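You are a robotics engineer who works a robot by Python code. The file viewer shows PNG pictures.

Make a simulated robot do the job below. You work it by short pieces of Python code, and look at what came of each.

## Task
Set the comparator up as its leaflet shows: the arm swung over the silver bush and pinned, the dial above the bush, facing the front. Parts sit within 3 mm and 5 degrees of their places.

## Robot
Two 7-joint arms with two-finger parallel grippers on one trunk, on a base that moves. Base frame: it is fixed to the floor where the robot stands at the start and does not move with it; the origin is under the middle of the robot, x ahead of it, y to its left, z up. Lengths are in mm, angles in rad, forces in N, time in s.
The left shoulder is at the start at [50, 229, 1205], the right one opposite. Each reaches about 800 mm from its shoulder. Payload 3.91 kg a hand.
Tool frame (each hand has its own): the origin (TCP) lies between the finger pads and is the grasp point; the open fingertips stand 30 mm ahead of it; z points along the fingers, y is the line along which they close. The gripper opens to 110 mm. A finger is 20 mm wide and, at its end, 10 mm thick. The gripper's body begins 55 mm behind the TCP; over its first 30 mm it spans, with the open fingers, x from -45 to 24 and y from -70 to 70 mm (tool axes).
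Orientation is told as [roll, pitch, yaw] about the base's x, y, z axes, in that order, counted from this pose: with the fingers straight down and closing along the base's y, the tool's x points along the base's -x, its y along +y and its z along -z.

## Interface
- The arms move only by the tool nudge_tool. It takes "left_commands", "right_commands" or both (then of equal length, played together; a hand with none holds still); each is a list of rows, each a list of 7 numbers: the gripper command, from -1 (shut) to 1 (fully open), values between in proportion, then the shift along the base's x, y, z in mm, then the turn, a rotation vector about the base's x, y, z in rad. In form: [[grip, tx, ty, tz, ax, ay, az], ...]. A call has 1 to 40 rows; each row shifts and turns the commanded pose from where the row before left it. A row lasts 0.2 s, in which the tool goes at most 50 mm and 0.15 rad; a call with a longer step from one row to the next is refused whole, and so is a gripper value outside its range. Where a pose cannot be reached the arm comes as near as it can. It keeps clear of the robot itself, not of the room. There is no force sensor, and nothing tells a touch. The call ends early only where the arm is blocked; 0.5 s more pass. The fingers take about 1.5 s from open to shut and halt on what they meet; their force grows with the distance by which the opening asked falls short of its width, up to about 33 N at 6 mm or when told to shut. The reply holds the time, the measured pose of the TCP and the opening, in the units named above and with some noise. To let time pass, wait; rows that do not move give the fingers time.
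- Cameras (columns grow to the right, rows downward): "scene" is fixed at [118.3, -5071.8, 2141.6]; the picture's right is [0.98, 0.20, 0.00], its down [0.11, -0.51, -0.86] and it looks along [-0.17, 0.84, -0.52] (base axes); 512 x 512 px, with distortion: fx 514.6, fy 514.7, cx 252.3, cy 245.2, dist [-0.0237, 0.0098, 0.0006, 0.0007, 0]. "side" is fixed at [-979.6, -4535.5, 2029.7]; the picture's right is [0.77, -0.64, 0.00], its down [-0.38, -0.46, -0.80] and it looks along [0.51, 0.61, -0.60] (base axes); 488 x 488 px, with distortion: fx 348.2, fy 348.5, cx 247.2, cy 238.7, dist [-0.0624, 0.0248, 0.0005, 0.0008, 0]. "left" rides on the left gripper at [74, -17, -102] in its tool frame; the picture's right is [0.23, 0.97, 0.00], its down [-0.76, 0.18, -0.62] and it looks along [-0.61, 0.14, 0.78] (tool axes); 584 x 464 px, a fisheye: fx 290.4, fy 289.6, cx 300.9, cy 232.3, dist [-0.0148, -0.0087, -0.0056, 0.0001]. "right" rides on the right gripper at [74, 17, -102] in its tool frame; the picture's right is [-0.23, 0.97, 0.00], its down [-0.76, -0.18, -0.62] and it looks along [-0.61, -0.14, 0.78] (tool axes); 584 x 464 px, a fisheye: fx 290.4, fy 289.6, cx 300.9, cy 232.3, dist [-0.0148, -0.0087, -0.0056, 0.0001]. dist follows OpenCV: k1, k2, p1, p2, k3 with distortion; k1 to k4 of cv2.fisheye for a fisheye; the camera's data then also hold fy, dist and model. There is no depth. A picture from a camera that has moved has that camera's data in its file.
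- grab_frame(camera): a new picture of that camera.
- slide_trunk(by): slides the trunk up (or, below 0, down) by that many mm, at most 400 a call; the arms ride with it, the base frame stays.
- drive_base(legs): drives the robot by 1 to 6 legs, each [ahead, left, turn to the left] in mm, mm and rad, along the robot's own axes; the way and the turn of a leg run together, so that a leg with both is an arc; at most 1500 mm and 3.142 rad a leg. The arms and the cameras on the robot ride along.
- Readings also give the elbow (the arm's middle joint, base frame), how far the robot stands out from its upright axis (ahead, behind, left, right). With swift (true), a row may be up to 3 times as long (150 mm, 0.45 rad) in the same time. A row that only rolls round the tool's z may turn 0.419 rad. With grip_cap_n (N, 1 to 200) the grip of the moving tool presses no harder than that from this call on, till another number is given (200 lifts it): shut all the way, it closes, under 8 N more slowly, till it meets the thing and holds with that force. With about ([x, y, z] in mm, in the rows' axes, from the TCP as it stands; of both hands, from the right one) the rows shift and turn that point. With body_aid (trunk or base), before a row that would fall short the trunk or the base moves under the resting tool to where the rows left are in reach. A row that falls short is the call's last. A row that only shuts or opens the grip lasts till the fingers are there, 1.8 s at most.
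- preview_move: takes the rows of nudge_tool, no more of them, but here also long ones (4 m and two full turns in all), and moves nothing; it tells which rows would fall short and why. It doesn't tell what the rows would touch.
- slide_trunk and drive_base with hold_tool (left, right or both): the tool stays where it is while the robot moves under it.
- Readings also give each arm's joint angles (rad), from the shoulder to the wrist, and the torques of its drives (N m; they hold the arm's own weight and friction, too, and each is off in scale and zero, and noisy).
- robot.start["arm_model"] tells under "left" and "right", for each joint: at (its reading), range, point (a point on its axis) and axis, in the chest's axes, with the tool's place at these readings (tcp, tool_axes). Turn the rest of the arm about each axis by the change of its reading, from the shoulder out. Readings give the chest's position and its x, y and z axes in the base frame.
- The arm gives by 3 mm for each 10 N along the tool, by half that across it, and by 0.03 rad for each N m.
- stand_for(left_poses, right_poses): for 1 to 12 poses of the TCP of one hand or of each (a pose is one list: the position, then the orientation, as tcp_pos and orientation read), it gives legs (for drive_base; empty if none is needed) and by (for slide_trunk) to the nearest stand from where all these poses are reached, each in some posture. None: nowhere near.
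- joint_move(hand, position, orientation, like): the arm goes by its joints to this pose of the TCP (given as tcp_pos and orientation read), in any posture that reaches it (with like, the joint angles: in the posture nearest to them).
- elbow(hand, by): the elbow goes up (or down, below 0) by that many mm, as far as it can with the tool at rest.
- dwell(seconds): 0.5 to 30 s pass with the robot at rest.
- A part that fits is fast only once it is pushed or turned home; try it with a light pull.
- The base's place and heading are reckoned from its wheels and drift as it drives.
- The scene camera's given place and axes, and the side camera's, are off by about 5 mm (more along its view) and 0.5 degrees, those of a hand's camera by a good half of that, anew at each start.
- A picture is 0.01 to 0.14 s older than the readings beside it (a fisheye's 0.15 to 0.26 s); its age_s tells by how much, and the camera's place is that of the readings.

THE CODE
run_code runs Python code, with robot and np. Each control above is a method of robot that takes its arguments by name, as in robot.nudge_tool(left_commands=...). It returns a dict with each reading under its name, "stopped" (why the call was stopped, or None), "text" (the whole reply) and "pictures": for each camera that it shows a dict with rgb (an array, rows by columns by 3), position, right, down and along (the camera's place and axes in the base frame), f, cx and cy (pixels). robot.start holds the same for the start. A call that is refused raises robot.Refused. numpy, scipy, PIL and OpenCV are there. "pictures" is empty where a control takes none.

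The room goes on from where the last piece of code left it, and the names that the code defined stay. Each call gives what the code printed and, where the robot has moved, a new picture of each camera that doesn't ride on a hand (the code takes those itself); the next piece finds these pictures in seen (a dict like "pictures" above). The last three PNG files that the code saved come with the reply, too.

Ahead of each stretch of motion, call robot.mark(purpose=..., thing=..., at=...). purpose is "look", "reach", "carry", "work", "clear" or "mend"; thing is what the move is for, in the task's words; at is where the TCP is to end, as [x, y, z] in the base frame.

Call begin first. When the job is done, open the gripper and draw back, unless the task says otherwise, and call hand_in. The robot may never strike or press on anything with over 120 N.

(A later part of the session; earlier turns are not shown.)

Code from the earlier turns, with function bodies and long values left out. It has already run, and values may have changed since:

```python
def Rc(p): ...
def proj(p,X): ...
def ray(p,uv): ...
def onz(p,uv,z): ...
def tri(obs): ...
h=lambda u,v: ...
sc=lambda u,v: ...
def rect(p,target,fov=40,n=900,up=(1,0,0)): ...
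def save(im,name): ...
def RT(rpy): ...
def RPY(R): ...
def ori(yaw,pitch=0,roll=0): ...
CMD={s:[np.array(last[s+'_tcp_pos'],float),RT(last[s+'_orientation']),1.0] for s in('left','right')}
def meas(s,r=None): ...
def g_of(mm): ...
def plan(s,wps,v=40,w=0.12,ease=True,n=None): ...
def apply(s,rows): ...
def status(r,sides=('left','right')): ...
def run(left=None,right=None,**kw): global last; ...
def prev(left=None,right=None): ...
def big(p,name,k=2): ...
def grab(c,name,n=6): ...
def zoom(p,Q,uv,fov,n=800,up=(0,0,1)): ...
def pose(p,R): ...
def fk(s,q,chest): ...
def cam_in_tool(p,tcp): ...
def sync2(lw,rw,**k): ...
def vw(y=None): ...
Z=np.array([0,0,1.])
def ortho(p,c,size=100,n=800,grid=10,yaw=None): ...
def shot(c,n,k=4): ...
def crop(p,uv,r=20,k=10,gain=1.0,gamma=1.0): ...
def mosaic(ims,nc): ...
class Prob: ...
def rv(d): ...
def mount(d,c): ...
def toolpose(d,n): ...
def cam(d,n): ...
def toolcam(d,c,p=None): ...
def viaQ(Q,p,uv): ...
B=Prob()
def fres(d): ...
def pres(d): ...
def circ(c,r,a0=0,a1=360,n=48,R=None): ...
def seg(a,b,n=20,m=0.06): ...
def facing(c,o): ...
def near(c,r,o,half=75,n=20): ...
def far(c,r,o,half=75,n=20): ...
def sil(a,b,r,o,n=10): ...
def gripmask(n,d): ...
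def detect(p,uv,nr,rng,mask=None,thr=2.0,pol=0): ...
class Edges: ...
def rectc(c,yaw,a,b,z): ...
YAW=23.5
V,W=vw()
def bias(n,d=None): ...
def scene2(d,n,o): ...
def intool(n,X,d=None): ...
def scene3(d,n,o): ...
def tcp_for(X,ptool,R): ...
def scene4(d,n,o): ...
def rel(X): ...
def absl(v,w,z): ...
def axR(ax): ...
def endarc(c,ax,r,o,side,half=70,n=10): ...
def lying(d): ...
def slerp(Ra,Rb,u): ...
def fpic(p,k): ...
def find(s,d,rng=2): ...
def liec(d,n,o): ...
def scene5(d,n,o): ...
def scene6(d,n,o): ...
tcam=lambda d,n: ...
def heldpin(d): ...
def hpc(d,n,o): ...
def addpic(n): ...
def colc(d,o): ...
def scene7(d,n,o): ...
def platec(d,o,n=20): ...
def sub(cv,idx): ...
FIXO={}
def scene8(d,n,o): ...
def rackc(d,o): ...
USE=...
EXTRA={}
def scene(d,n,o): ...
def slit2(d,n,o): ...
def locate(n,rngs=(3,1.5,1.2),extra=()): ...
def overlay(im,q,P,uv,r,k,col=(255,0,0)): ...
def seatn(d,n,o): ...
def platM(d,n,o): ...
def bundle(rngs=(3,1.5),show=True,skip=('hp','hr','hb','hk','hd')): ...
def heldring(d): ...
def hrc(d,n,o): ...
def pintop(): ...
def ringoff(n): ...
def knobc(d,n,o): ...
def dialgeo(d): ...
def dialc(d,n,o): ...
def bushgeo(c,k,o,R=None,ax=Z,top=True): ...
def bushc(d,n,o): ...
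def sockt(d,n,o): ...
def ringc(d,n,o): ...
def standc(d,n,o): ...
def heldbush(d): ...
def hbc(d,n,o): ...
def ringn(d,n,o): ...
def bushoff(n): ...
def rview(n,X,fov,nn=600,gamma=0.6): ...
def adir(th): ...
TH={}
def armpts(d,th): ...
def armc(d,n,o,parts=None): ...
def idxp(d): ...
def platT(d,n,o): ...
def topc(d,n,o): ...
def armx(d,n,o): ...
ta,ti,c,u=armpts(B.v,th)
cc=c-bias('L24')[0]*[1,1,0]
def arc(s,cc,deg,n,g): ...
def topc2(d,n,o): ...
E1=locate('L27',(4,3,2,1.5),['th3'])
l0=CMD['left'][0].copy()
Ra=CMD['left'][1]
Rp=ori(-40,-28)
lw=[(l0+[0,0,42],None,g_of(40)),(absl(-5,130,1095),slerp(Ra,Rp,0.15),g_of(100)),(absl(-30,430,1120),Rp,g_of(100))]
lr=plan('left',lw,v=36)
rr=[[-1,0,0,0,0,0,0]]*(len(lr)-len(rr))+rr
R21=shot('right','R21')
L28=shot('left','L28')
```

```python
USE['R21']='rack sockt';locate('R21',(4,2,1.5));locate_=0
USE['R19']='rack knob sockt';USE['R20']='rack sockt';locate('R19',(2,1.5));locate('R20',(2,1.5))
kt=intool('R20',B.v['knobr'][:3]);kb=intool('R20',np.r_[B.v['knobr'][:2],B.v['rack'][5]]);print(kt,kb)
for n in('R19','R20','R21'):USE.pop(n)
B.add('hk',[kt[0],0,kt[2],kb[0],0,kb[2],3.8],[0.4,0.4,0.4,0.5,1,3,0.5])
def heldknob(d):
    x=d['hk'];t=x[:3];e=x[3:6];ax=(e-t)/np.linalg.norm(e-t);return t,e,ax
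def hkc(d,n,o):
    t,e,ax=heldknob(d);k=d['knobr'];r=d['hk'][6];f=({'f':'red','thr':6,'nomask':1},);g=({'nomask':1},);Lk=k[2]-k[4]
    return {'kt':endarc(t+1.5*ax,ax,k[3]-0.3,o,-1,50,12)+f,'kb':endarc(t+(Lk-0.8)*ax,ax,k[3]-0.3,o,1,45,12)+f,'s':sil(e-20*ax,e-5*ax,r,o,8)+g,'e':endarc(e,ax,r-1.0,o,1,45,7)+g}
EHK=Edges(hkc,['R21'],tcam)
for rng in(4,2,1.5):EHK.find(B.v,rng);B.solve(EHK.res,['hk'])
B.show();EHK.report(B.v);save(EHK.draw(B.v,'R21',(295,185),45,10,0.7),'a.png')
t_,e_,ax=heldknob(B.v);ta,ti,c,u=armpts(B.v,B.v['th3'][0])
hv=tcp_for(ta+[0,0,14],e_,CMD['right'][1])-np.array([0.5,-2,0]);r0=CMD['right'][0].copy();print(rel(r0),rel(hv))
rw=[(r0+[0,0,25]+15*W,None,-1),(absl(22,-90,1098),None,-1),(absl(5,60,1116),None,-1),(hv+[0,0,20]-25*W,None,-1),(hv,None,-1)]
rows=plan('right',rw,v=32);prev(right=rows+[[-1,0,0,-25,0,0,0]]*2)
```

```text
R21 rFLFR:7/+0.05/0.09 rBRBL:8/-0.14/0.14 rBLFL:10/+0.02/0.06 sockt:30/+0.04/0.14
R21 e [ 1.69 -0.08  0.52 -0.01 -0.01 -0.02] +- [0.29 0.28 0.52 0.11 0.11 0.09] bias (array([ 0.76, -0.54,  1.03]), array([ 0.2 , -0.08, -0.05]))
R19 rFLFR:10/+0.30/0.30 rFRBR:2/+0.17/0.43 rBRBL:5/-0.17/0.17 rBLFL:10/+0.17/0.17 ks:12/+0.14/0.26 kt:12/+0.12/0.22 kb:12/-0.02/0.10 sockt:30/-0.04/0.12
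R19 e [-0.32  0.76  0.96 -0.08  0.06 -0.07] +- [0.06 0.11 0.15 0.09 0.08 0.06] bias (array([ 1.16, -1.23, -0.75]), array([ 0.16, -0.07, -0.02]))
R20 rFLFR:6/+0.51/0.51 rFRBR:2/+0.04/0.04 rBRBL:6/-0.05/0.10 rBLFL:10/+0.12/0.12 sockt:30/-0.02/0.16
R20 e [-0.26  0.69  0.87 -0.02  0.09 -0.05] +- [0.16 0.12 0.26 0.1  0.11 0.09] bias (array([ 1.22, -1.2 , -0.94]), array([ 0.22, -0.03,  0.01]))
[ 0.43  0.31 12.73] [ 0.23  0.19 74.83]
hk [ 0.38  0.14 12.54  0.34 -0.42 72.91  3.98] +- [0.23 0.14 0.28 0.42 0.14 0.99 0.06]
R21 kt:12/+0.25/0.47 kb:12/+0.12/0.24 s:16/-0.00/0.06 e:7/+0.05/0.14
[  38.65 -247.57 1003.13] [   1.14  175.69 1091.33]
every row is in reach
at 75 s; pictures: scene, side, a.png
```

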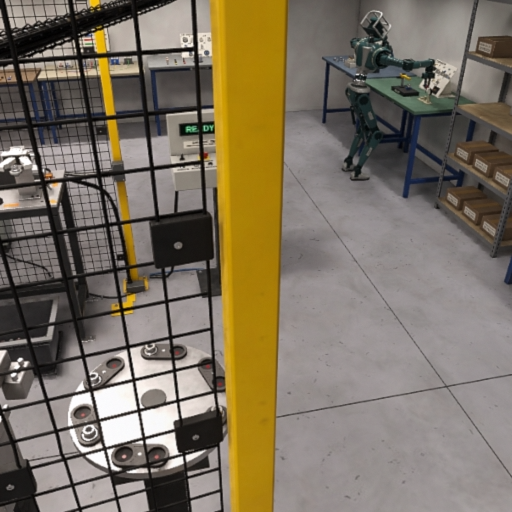

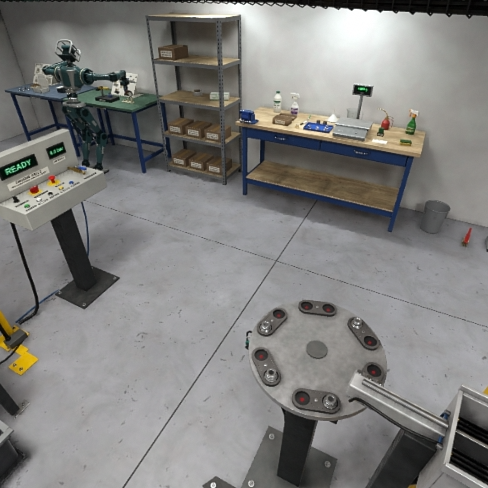

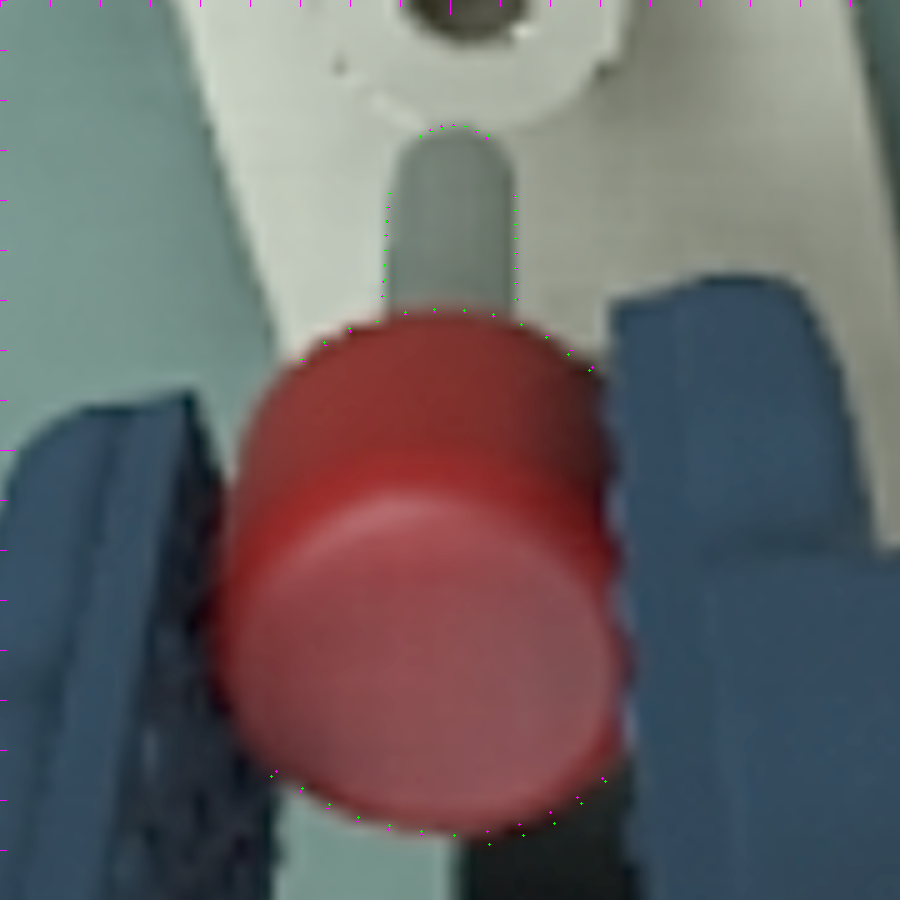

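```python
B.v['hk'][3:6]=[0.25,-0.45,74.8];t_,e_,ax=heldknob(B.v)
hv=tcp_for(ta+[0,0,14],e_,CMD['right'][1])-np.array([0.5,-2,0])
rw=[(r0+[0,0,25]+15*W,None,-1),(absl(22,-90,1098),None,-1),(absl(5,60,1116),None,-1),(hv+[0,0,20]-22*W,None,-1),(hv,None,-1)]
robot.mark(purpose='carry',thing='red pin',at=hv.tolist())
run(right=plan('right',rw,v=32))
R22=shot('right','R22');addpic('R22');big(R22,'right.png');save(crop(R22,(295,165),60,8,1,0.7),'a.png')
```

```text
t 78.4 stopped None
right pos [ 536.7  223.8 1091.2] rpy [  0.17   0.17 -66.46] open 20.1 | err [ 2.04 -1.47 -2.01] [ 0.23 -0.09  0.04]
   q [1.74, 0.22, -1.51, 1.73, -1.4, 1.63, -0.07] tq [9.8, 0.76, 7.78, -0.21, -0.04, -0.11, 0.14] elbow [620.0, -63.4, 1257.9]
R22 cam in tool [  74.13   15.89 -103.23] in cmd [  71.67   16.82 -101.49]
at 78 s; pictures: scene, side, right.png, a.png
```

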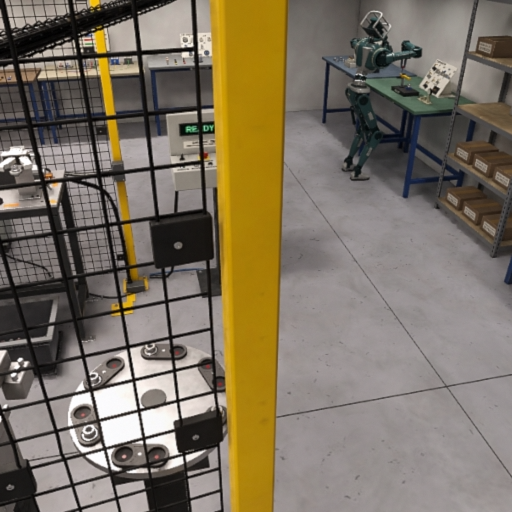

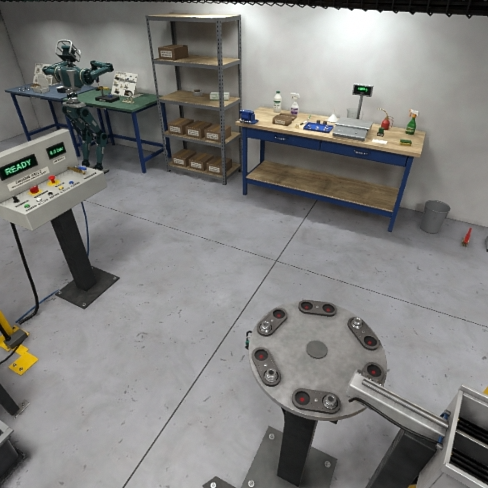

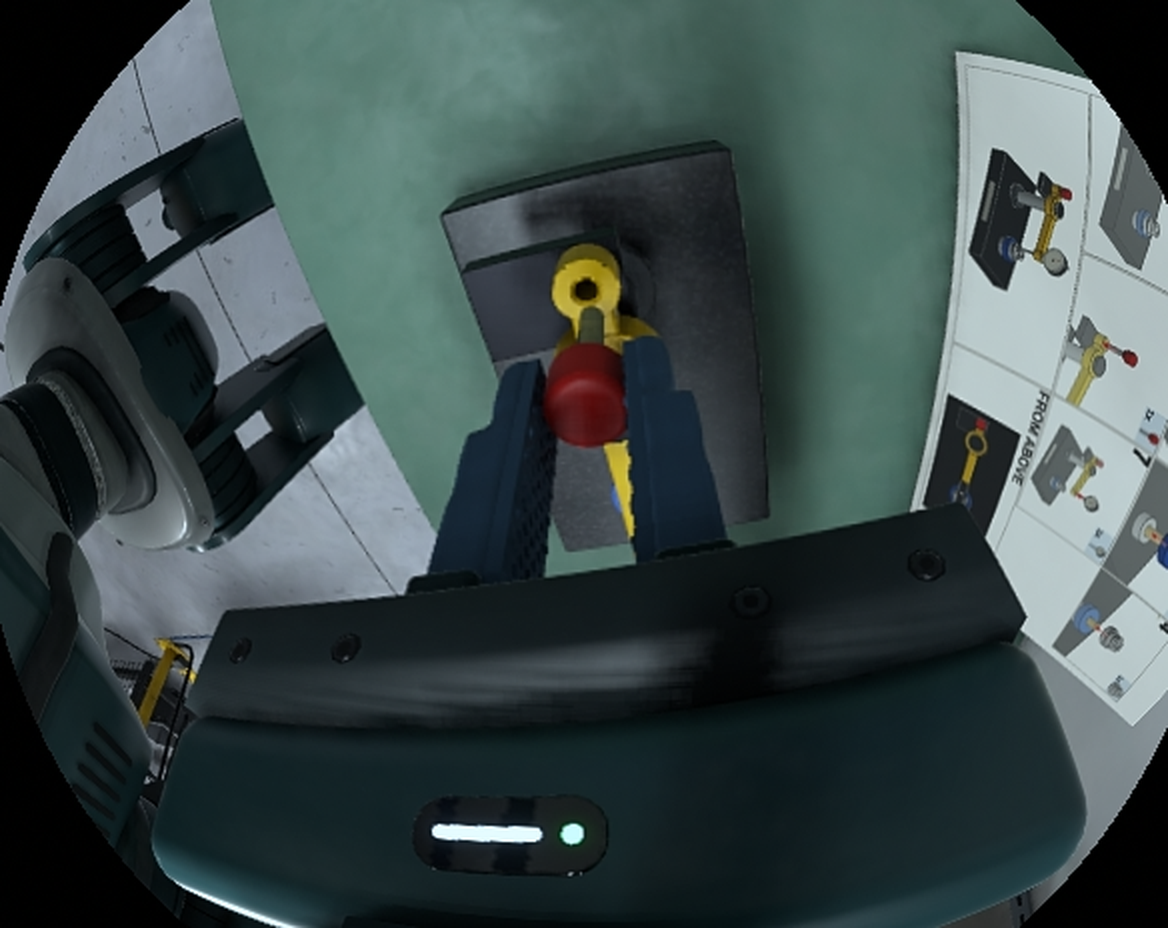

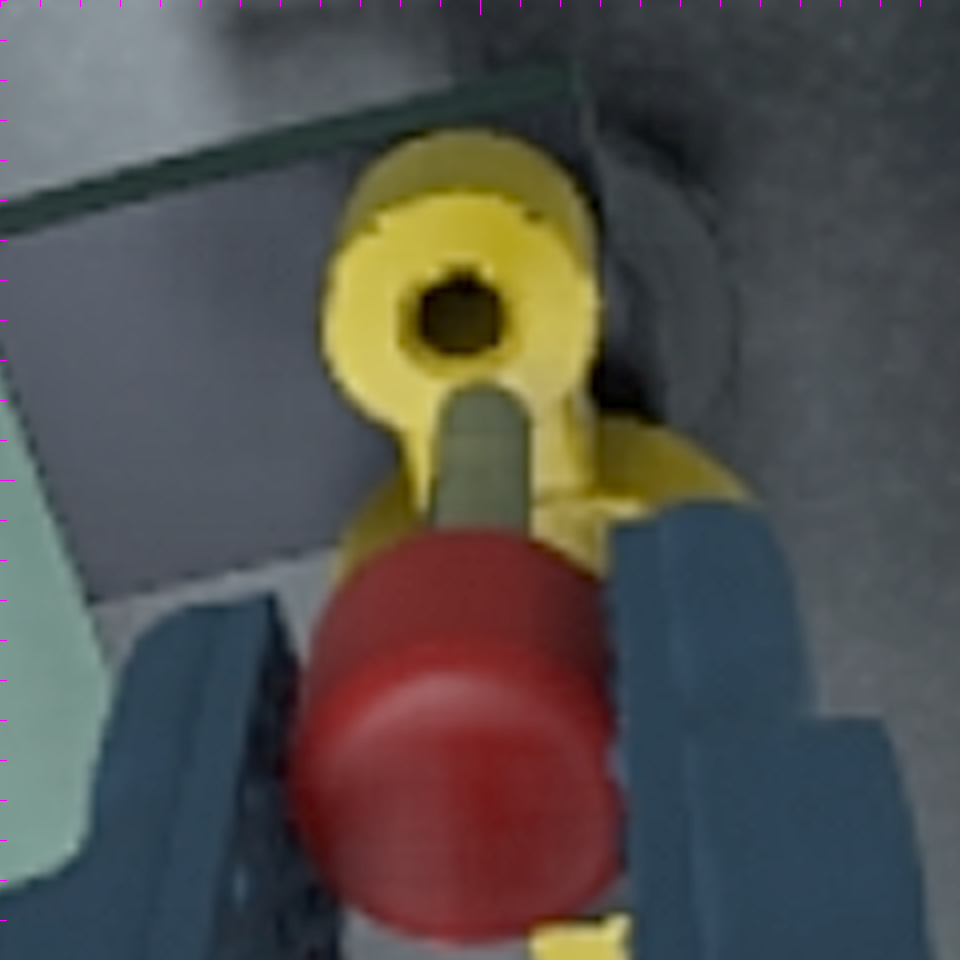

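```python
def tailc(d,n,o):
    a=d['arm'];ta,ti,c,u=armpts(d,d[TH[n]][0]);ua=np.degrees(np.arctan2(u[1],u[0]))
    return {'tao':circ(ta-Z*0.3,a[4]-0.15,ua+60,ua+300,30),'tab':near(ta+Z*(a[13]+0.3-a[2]),12,o,50,12),'tai':circ(ta-Z*1.3,4.4,ua+90,ua+270,8)+({'w':.5},)}
def platW(d,n,o):
    Pc=platec(d,FIXO[n]);C={}
    for k_,x in Pc.items():
        if k_=='pFLFR':x=sub(x,np.r_[0:3])
        C[k_]=x
    return C
EXTRA.update(tailc=tailc,platW=platW);TH['R22']='th3';USE['R22']='platW tailc'
E1=locate('R22',(5,3,2,1.5))
def pinoff(n):
    pt,Rt=toolpose(B.v,n);t_,e_,ax=heldknob(B.v);ta=armpts(B.v,B.v[TH[n]][0])[0];x=pt+Rt@e_-ta;return x,np.array([x@V,x@W]),Rt@ax*57.3
print(pinoff('R22'),B.sd['eR22'])
save(E1.draw(B.v,'R22',(300,160),100,5,0.7),'a.png')
```

```text
R22 pFLFR:3/+0.18/0.18 pFRBR:5/-0.17/0.17 pBRBL:9/+0.04/0.24 pbBLFL:20/-0.32/0.32 tao:30/+0.17/0.19 tab:12/-0.11/0.11 tai:6/+0.29/0.37
R22 e [ 1.45 -1.68  0.58 -0.31 -0.27  0.08] +- [0.12 0.14 0.33 0.04 0.06 0.09] bias (array([ 2.43, -3.42, -0.24]), array([-0.05, -0.35,  0.14]))
(array([ 2.39, -1.49, 13.76]), array([ 1.59, -2.32]), array([ -0.1 ,  -0.38, -57.3 ])) [0.12 0.14 0.33 0.04 0.06 0.09]
at 78 s; pictures: a.png
```

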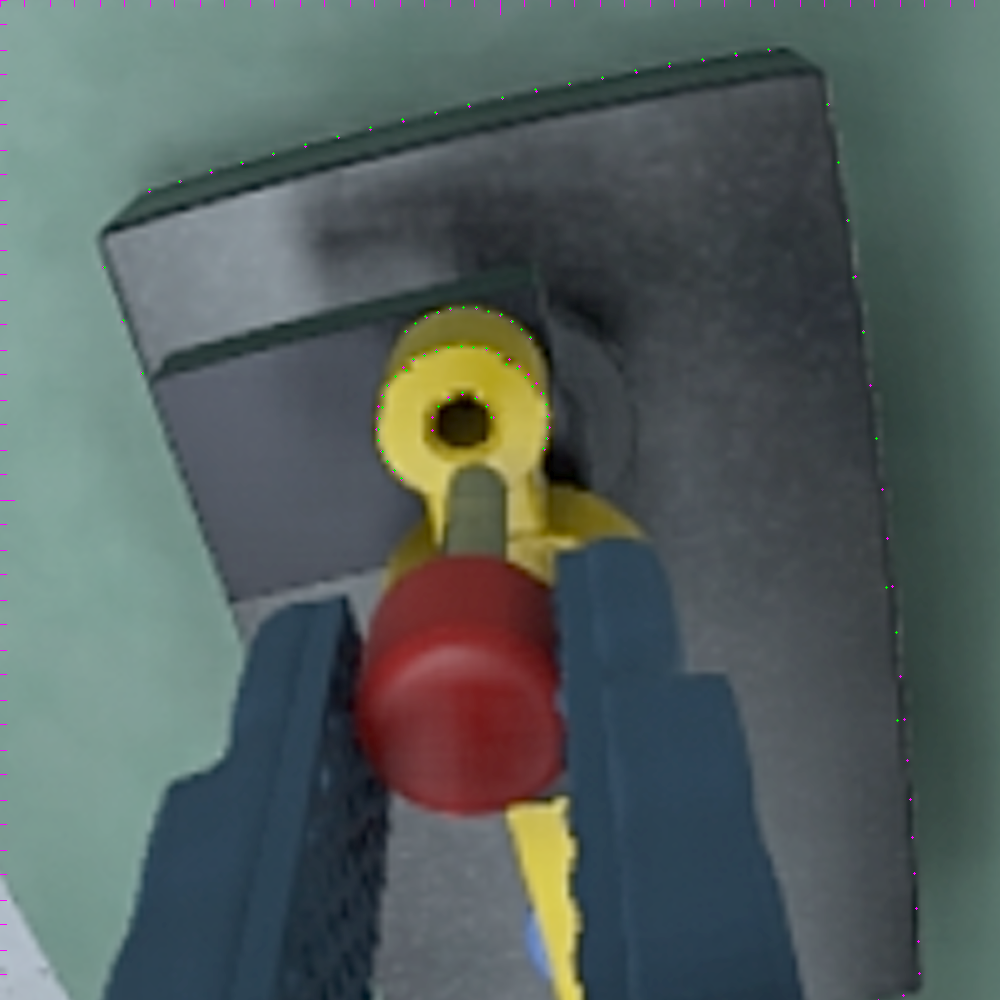

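```python
off=pinoff('R22')[0];t=CMD['right'][0]-off*[0.9,0.9,1]+[0,0,3]
robot.mark(purpose='carry',thing='red pin',at=t.tolist())
run(right=plan('right',[(t,None,-1)],v=4,ease=False))
R23=shot('right','R23');addpic('R23');TH['R23']='th3';USE['R23']='platW tailc'
E1=locate('R23',(5,3,2,1.5));print(pinoff('R23'))
im=E1.draw(B.v,'R23',(295,155),35,14,0.7);pt,Rt=toolpose(B.v,'R23');overlay(im,cam(B.v,'R23'),circ(pt+Rt@e_,2.3,n=20)[0],(295,155),35,14,(255,0,0));save(im,'a.png')
```

```text
t 79.2 stopped None
right pos [ 532.3  223.7 1081.5] rpy [  0.17   0.06 -66.35] open 20.1 | err [-0.21 -2.91 -0.96] [ 0.12 -0.13  0.15]
   q [1.72, 0.21, -1.52, 1.74, -1.42, 1.62, -0.05] tq [10.65, -0.04, 7.51, 0.15, -0.06, -0.17, 0.1] elbow [620.6, -64.8, 1254.5]
R23 cam in tool [  73.56   18.29 -102.07] in cmd [  70.92   16.43 -101.24]
R23 pFLFR:3/-0.04/0.04 pBRBL:12/+0.05/0.20 pbBLFL:20/-0.16/0.16 tao:30/+0.29/0.29 tab:12/-0.22/0.22 tai:7/+0.22/0.33
R23 e [ 0.11  0.7   1.81 -0.31 -0.23  0.14] +- [0.12 0.21 0.38 0.06 0.05 0.09] bias (array([ 1.06, -1.94,  0.79]), array([-0.08, -0.34,  0.16]))
(array([-1.15,  1.29,  4.03]), array([-0.54,  1.64]), array([ -0.11,  -0.42, -57.3 ]))
at 79 s; pictures: scene, side, a.png
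```

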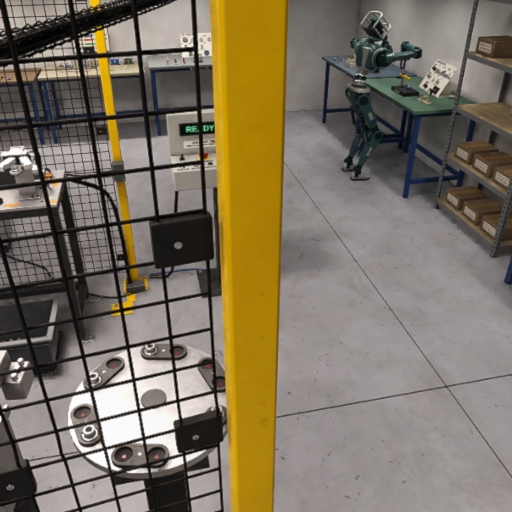

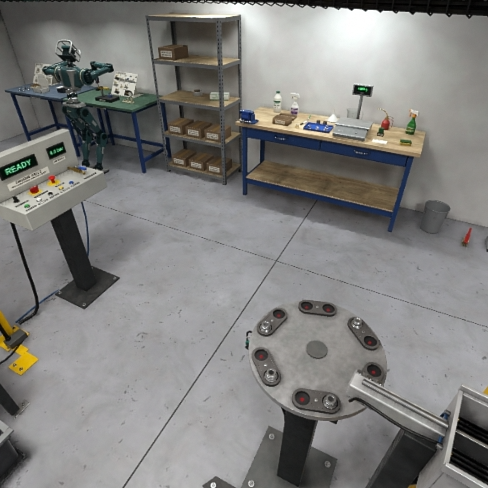

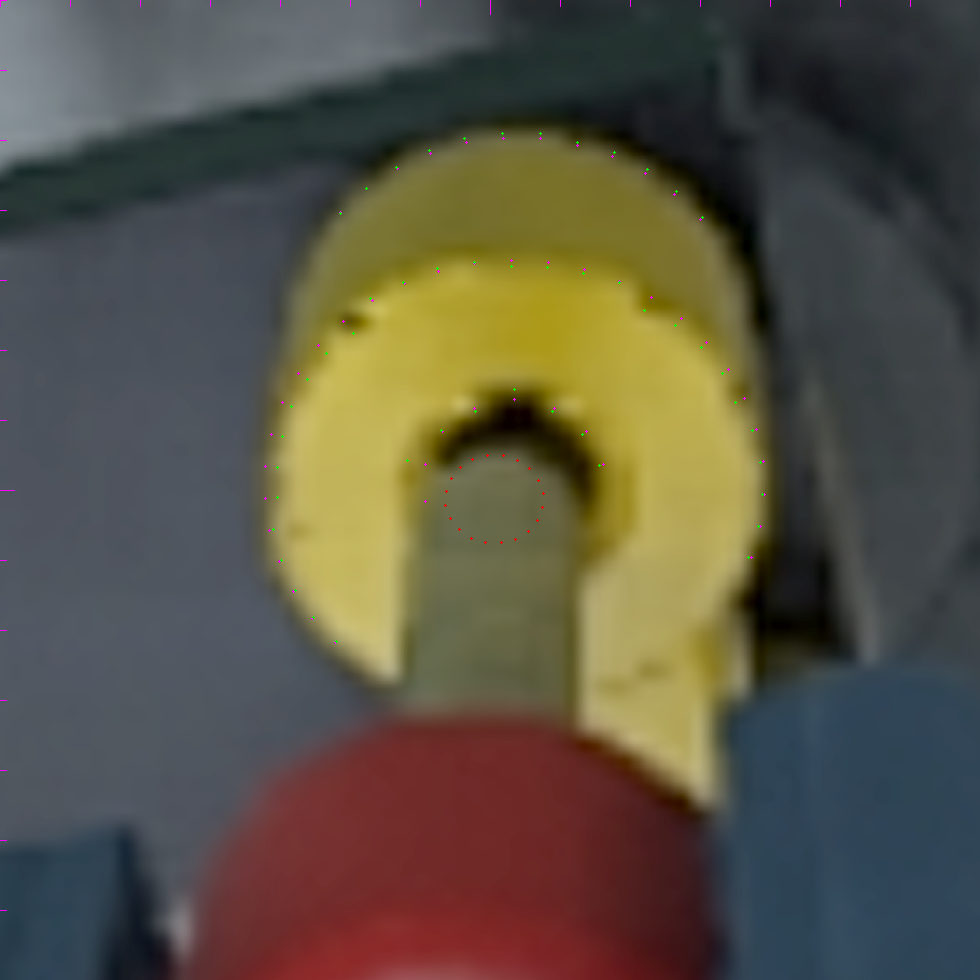

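```python
robot.mark(purpose='carry',thing='red pin',at=(CMD['right'][0]+[0.7,-0.7,-47]).tolist())
run(right=[[-1,0.7,-0.7,-1.5,0,0,0]]+[[-1,0,0,-2.5,0,0,0]]*2+[[-1,0,0,-3.5,0,0,0]]*3)
R24=shot('right','R24');addpic('R24');B.add('th4',[-0.28],[0.7]);TH['R24']='th4';USE['R24']='platW tailc'
E1=locate('R24',(5,3,2,1.5),['th4']);print(pinoff('R24'),B.v['th4'])
im=E1.draw(B.v,'R24',(295,170),45,11,0.7);save(im,'a.png')
```

```text
t 80.7 stopped None
right pos [ 534.7  224.  1066.4] rpy [  0.4   -0.29 -66.52] open 20.1 | err [ 1.49 -1.91  0.94] [-0.1  -0.48 -0.02]
   q [1.7, 0.21, -1.55, 1.74, -1.44, 1.6, -0.05] tq [9.48, -2.12, 8.17, 0.05, 0.09, -0.84, 0.02] elbow [620.5, -62.5, 1244.9]
R24 cam in tool [  73.43   15.72 -102.16] in cmd [  71.59   15.63 -102.84]
R24 pFLFR:3/+0.08/0.08 pBRBL:11/+0.04/0.25 pbBLFL:20/-0.16/0.16 tao:27/+0.16/0.37 tab:12/-0.08/0.11 tai:5/-0.95/0.95
R24 e [ 0.72  1.11  0.06 -0.32 -0.14  0.07] +- [0.33 0.22 0.37 0.07 0.09 0.08] bias (array([ 1.13, -1.83,  1.14]), array([-0.42, -0.59, -0.01]))
(array([ -0.15,   0.22, -12.62]), array([-0.05,  0.26]), array([  0.14,  -0.75, -57.29])) [-0.43]
at 81 s; pictures: scene, side, a.png
```

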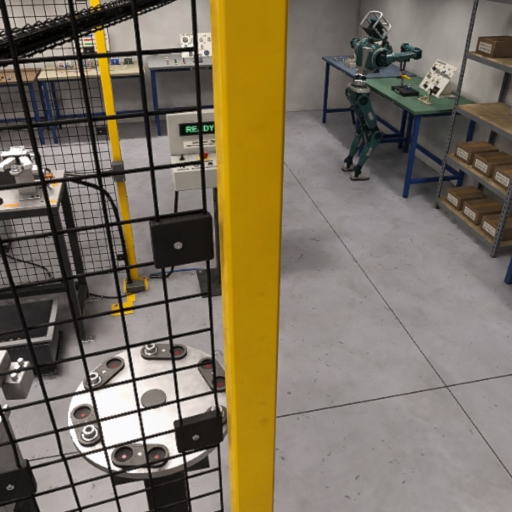

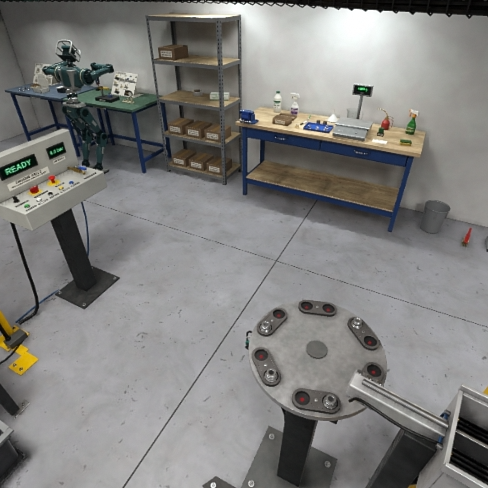

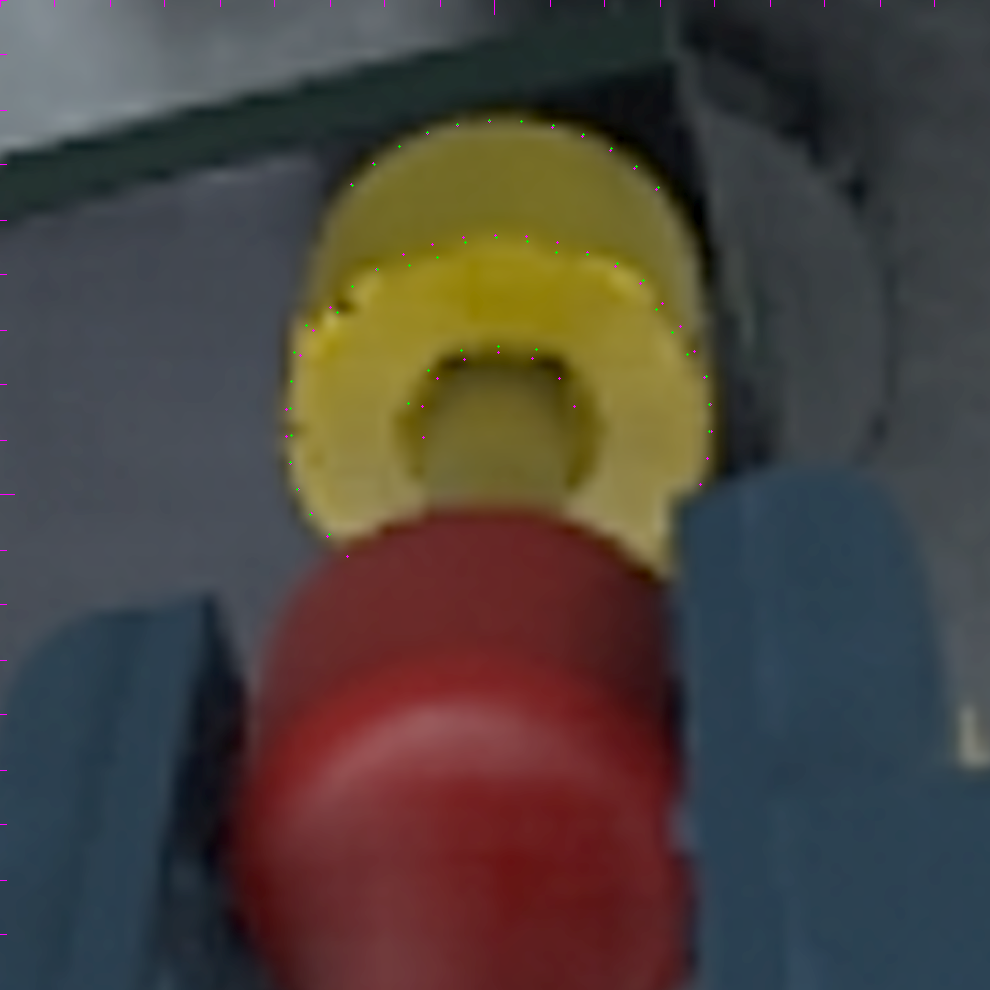

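```python
robot.mark(purpose='work',thing='red pin',at=(CMD['right'][0]+[0,0,-30]).tolist())
d_=-0.3*W
run(right=[[-1,d_[0],d_[1],-3,0,0,0]]*2+[[-1,0,0,-2.5,0,0,0]]*3+[[-1,0,0,-3.5,0,0,0]]*2)
R25=shot('right','R25');addpic('R25');B.add('th5',[-0.3],[0.5]);TH['R25']='th5'
def tailb(d,n,o):
    C=tailc(d,n,o);return {'tab':C['tab']}
EXTRA['tailb']=tailb;USE['R25']='platW tailb'
E1=locate('R25',(5,3,2,1.5),['th5']);print(pinoff('R25'),B.v['th5'])
save(E1.draw(B.v,'R25',(295,180),50,10,0.7),'a.png')
p=grab('left','L29');save(crop(p,(215,215),30,14,1,0.8),'b.png')
```

```text
t 82.4 stopped None
right pos [ 534.4  223.5 1044.1] rpy [  0.34   0.06 -66.58] open 20.1 | err [ 0.95 -1.86 -0.86] [ 0.19 -0.29 -0.08]
   q [1.66, 0.22, -1.58, 1.76, -1.48, 1.56, -0.04] tq [10.13, -0.51, 7.78, 1.33, 0.38, -0.32, 0.14] elbow [618.6, -67.5, 1235.8]
R25 cam in tool [  72.24   17.49 -103.42] in cmd [  70.03   17.09 -102.74]
R25 pFLFR:3/+0.18/0.18 pBRBL:10/+0.06/0.21 pbBLFL:20/-0.16/0.16 tab:12/+0.11/0.13
R25 e [-0.86  0.79  1.3  -0.23 -0.13  0.03] +- [0.3  0.21 0.37 0.07 0.09 0.09] bias (array([ 1.34, -2.31,  1.74]), array([ 0.04, -0.36,  0.12]))
(array([ -0.12,  -0.27, -32.51]), array([-0.22, -0.2 ]), array([ -0.09,  -0.29, -57.3 ])) [-0.63]
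at 82 s; pictures: scene, side, a.png, b.png
```

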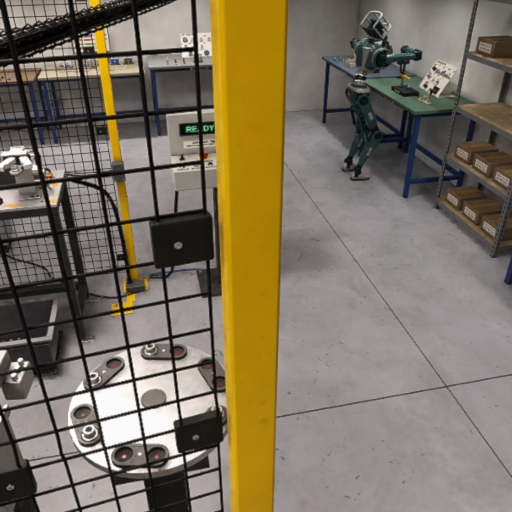

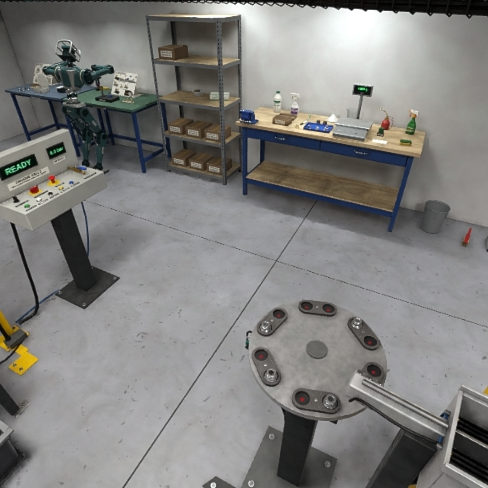

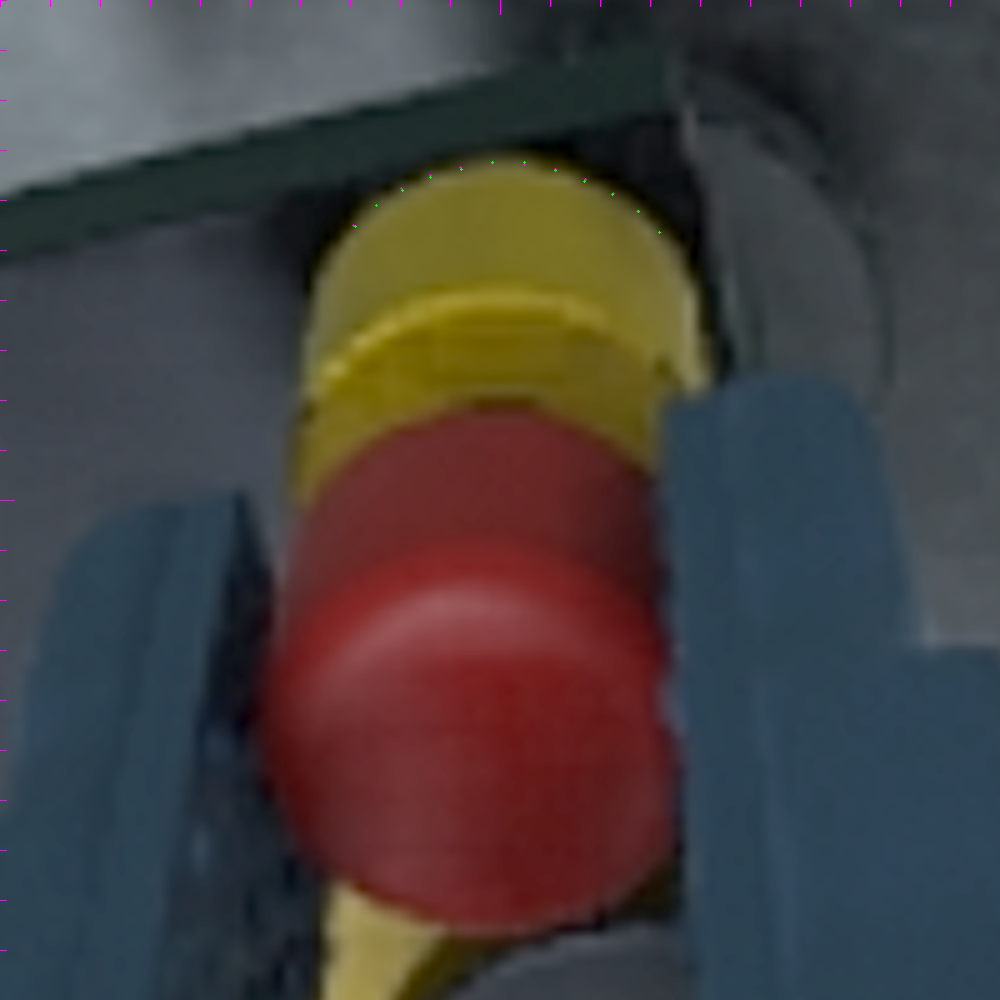

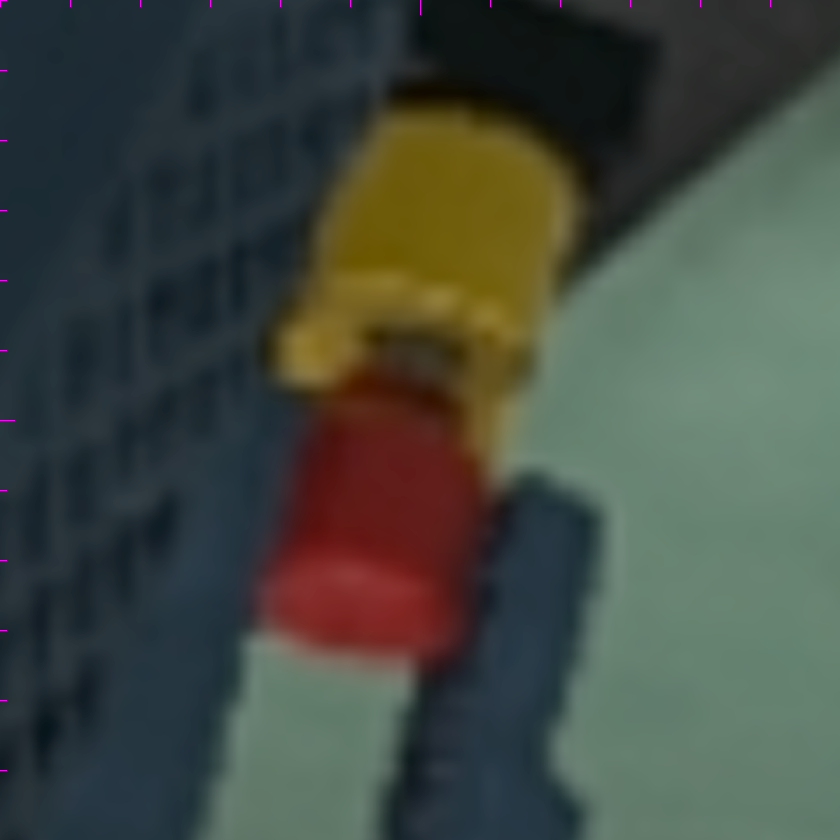

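```python
robot.mark(purpose='work',thing='red pin',at=(CMD['right'][0]+[0,0,-6]).tolist())
run(right=[[-1,0,0,-3,0,0,0]]*4)
R26=shot('right','R26');addpic('R26');B.add('th6',[-0.5],[0.5]);TH['R26']='th6';USE['R26']='platW tailb'
E1=locate('R26',(5,3,2,1.5),['th6']);print(pinoff('R26'),B.v['th6'])
p=grab('left','L30');save(np.hstack([E1.draw(B.v,'R26',(295,185),42,10,0.7),crop(p,(215,215),30,14,1,0.8)]),'b.png')
```

```text
t 83.4 stopped None
right pos [ 533.8  224.  1041.1] rpy [  0.63   0.17 -66.46] open 20.1 | err [ 0.35 -1.36  8.14] [ 0.41 -0.51  0.04]
   q [1.66, 0.22, -1.58, 1.76, -1.5, 1.56, -0.04] tq [4.25, -2.86, 1.22, 1.54, 0.35, -0.95, 0.08] elbow [622.0, -64.9, 1235.3]
R26 cam in tool [  72.48   16.75 -102.41] in cmd [  70.79   15.35 -110.94]
R26 pFLFR:3/+0.11/0.11 pBRBL:11/+0.02/0.19 pbBLFL:20/-0.10/0.11 tab:12/+0.06/0.07
R26 e [ 0.04  0.59 -0.13 -0.18 -0.04 -0.01] +- [0.29 0.2  0.36 0.07 0.09 0.08] bias (array([ 0.8 , -2.44,  8.53]), array([ 0.15, -0.63, -0.06]))
(array([ -0.12,  -0.16, -37.73]), array([-0.17, -0.1 ]), array([  0.18,  -0.17, -57.3 ])) [-0.33]
at 83 s; pictures: scene, side, b.png
```

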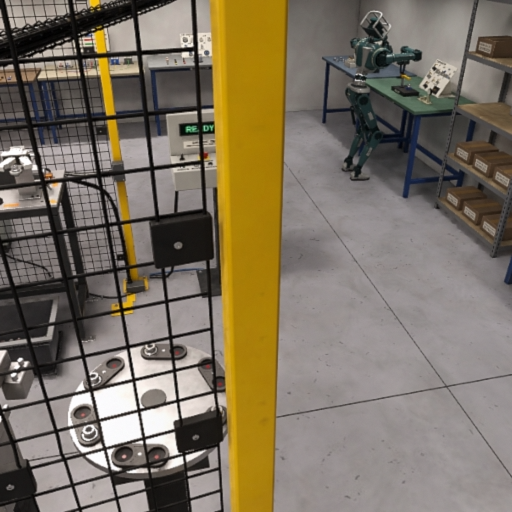

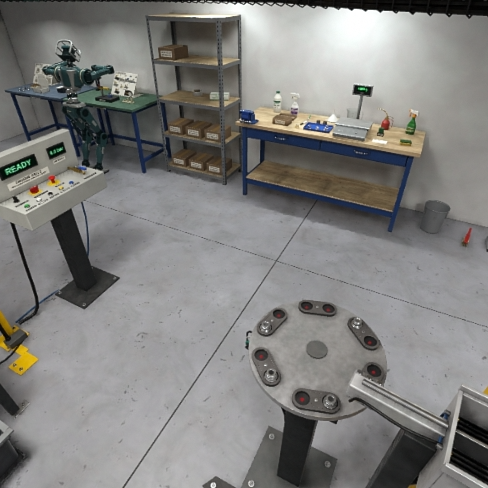

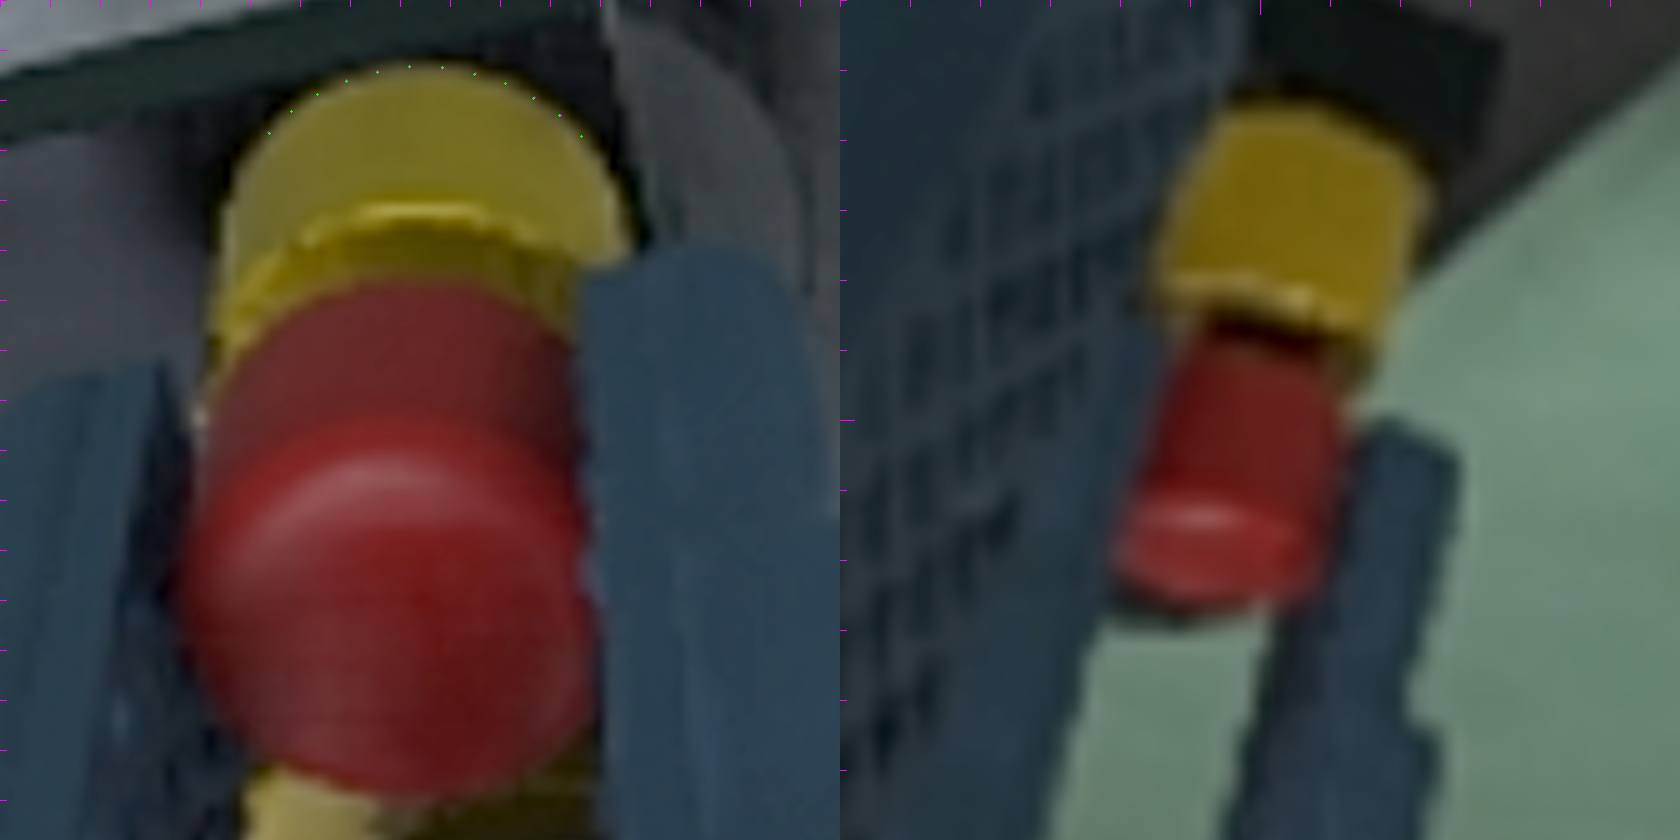

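```python
robot.mark(purpose='clear',thing='red pin',at=(CMD['right'][0]+[0,0,7]).tolist())
run(right=[[-1,0,0,6.5,0,0,0],[g_of(44),0,0,0,0,0,0]])
R27=shot('right','R27');addpic('R27')
ED=Edges(dialc,['R2','R3','R4','R6'])
for rng in(2,1.5):ED.find(B.v,rng);B.solve(ED.res,['dial'])
B.show();dc=B.v['dial'][:3].copy();print(rel(dc))
Rd=ori(YAW,-15);gT=np.array([0,0,18.])
gd=tcp_for(dc,gT,Rd);hv=gd+[0,0,45]-4*V
r0=CMD['right'][0].copy();Ra=CMD['right'][1]
rw=[(r0+[0,0,42],None,g_of(44)),(absl(0,110,1108),slerp(Ra,Rd,0.12),g_of(84)),(absl(22,-230,1075),slerp(Ra,Rd,0.88),g_of(84)),(hv+[0,0,18]+10*W,Rd,g_of(84)),(hv,Rd,g_of(84))]
rows=plan('right',rw,v=38,w=0.13);print(len(rows))
fin=tcp_for(absl(0,12,1004.3+12+96),gT,Rd)
prev(right=plan('right',rw+[(gd,None,0),(gd+[0,0,80],None,0),(fin,None,0),(fin-[0,0,70],None,0)],v=48,w=0.145))
```

```text
t 84.3 stopped None
right pos [ 534.   223.4 1039.3] rpy [ -0.11   0.17 -66.41] open 44.2 | err [ 0.55 -1.96 -0.16] [0.11 0.17 0.09]
   q [1.65, 0.22, -1.58, 1.76, -1.49, 1.56, -0.05] tq [10.09, 0.25, 7.68, 0.52, -0.01, -0.04, 0.03] elbow [620.2, -64.2, 1229.1]
R27 cam in tool [  74.49   17.58 -101.51] in cmd [  72.2    17.38 -101.54]
dial [ 765.25 -208.11  954.01   -0.25   27.3    10.38] +- [0.16 0.13 0.11 0.09 0.05 0.05]
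[  39.82 -313.61  954.01]
18
every row is in reach
at 84 s; pictures: scene, side
```

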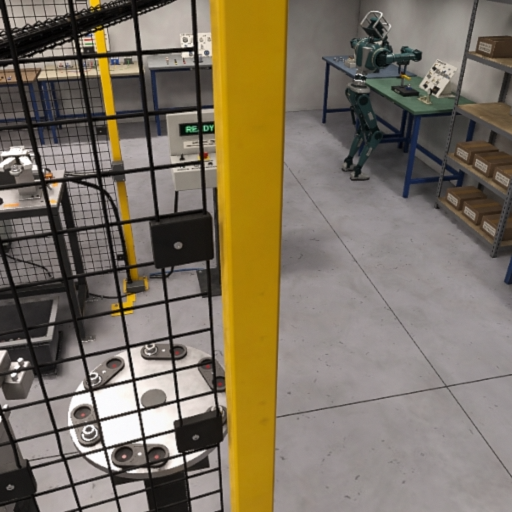

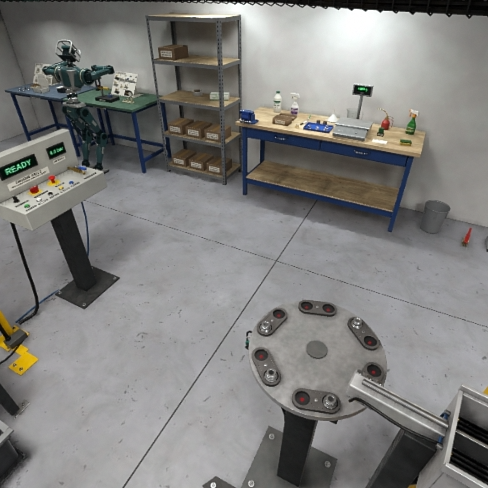

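```python
robot.mark(purpose='reach',thing='dial',at=hv.tolist())
run(right=rows)
R28=shot('right','R28');addpic('R28');big(R28,'right.png')
p=grab('left','L31');save(np.hstack([crop(R27,(295,185),42,10,1,0.7),crop(p,(215,215),30,14,1,0.8)]),'b.png')
```

```text
t 88.4 stopped None
right pos [ 757.1 -212.1 1013.6] rpy [  0.11 -14.61  23.55] open 84.1 | err [-0.21 -0.53 -2.8 ] [-0.05  0.4   0.08]
   q [1.46, 1.52, -1.48, 1.83, -1.66, 1.3, -2.84] tq [5.81, 0.9, 8.07, 0.85, -0.14, -0.15, 0.08] elbow [471.2, -409.8, 1206.6]
R28 cam in tool [  74.48   16.31 -102.88] in cmd [  74.9    15.62 -100.82]
at 88 s; pictures: scene, side, right.png, b.png
```

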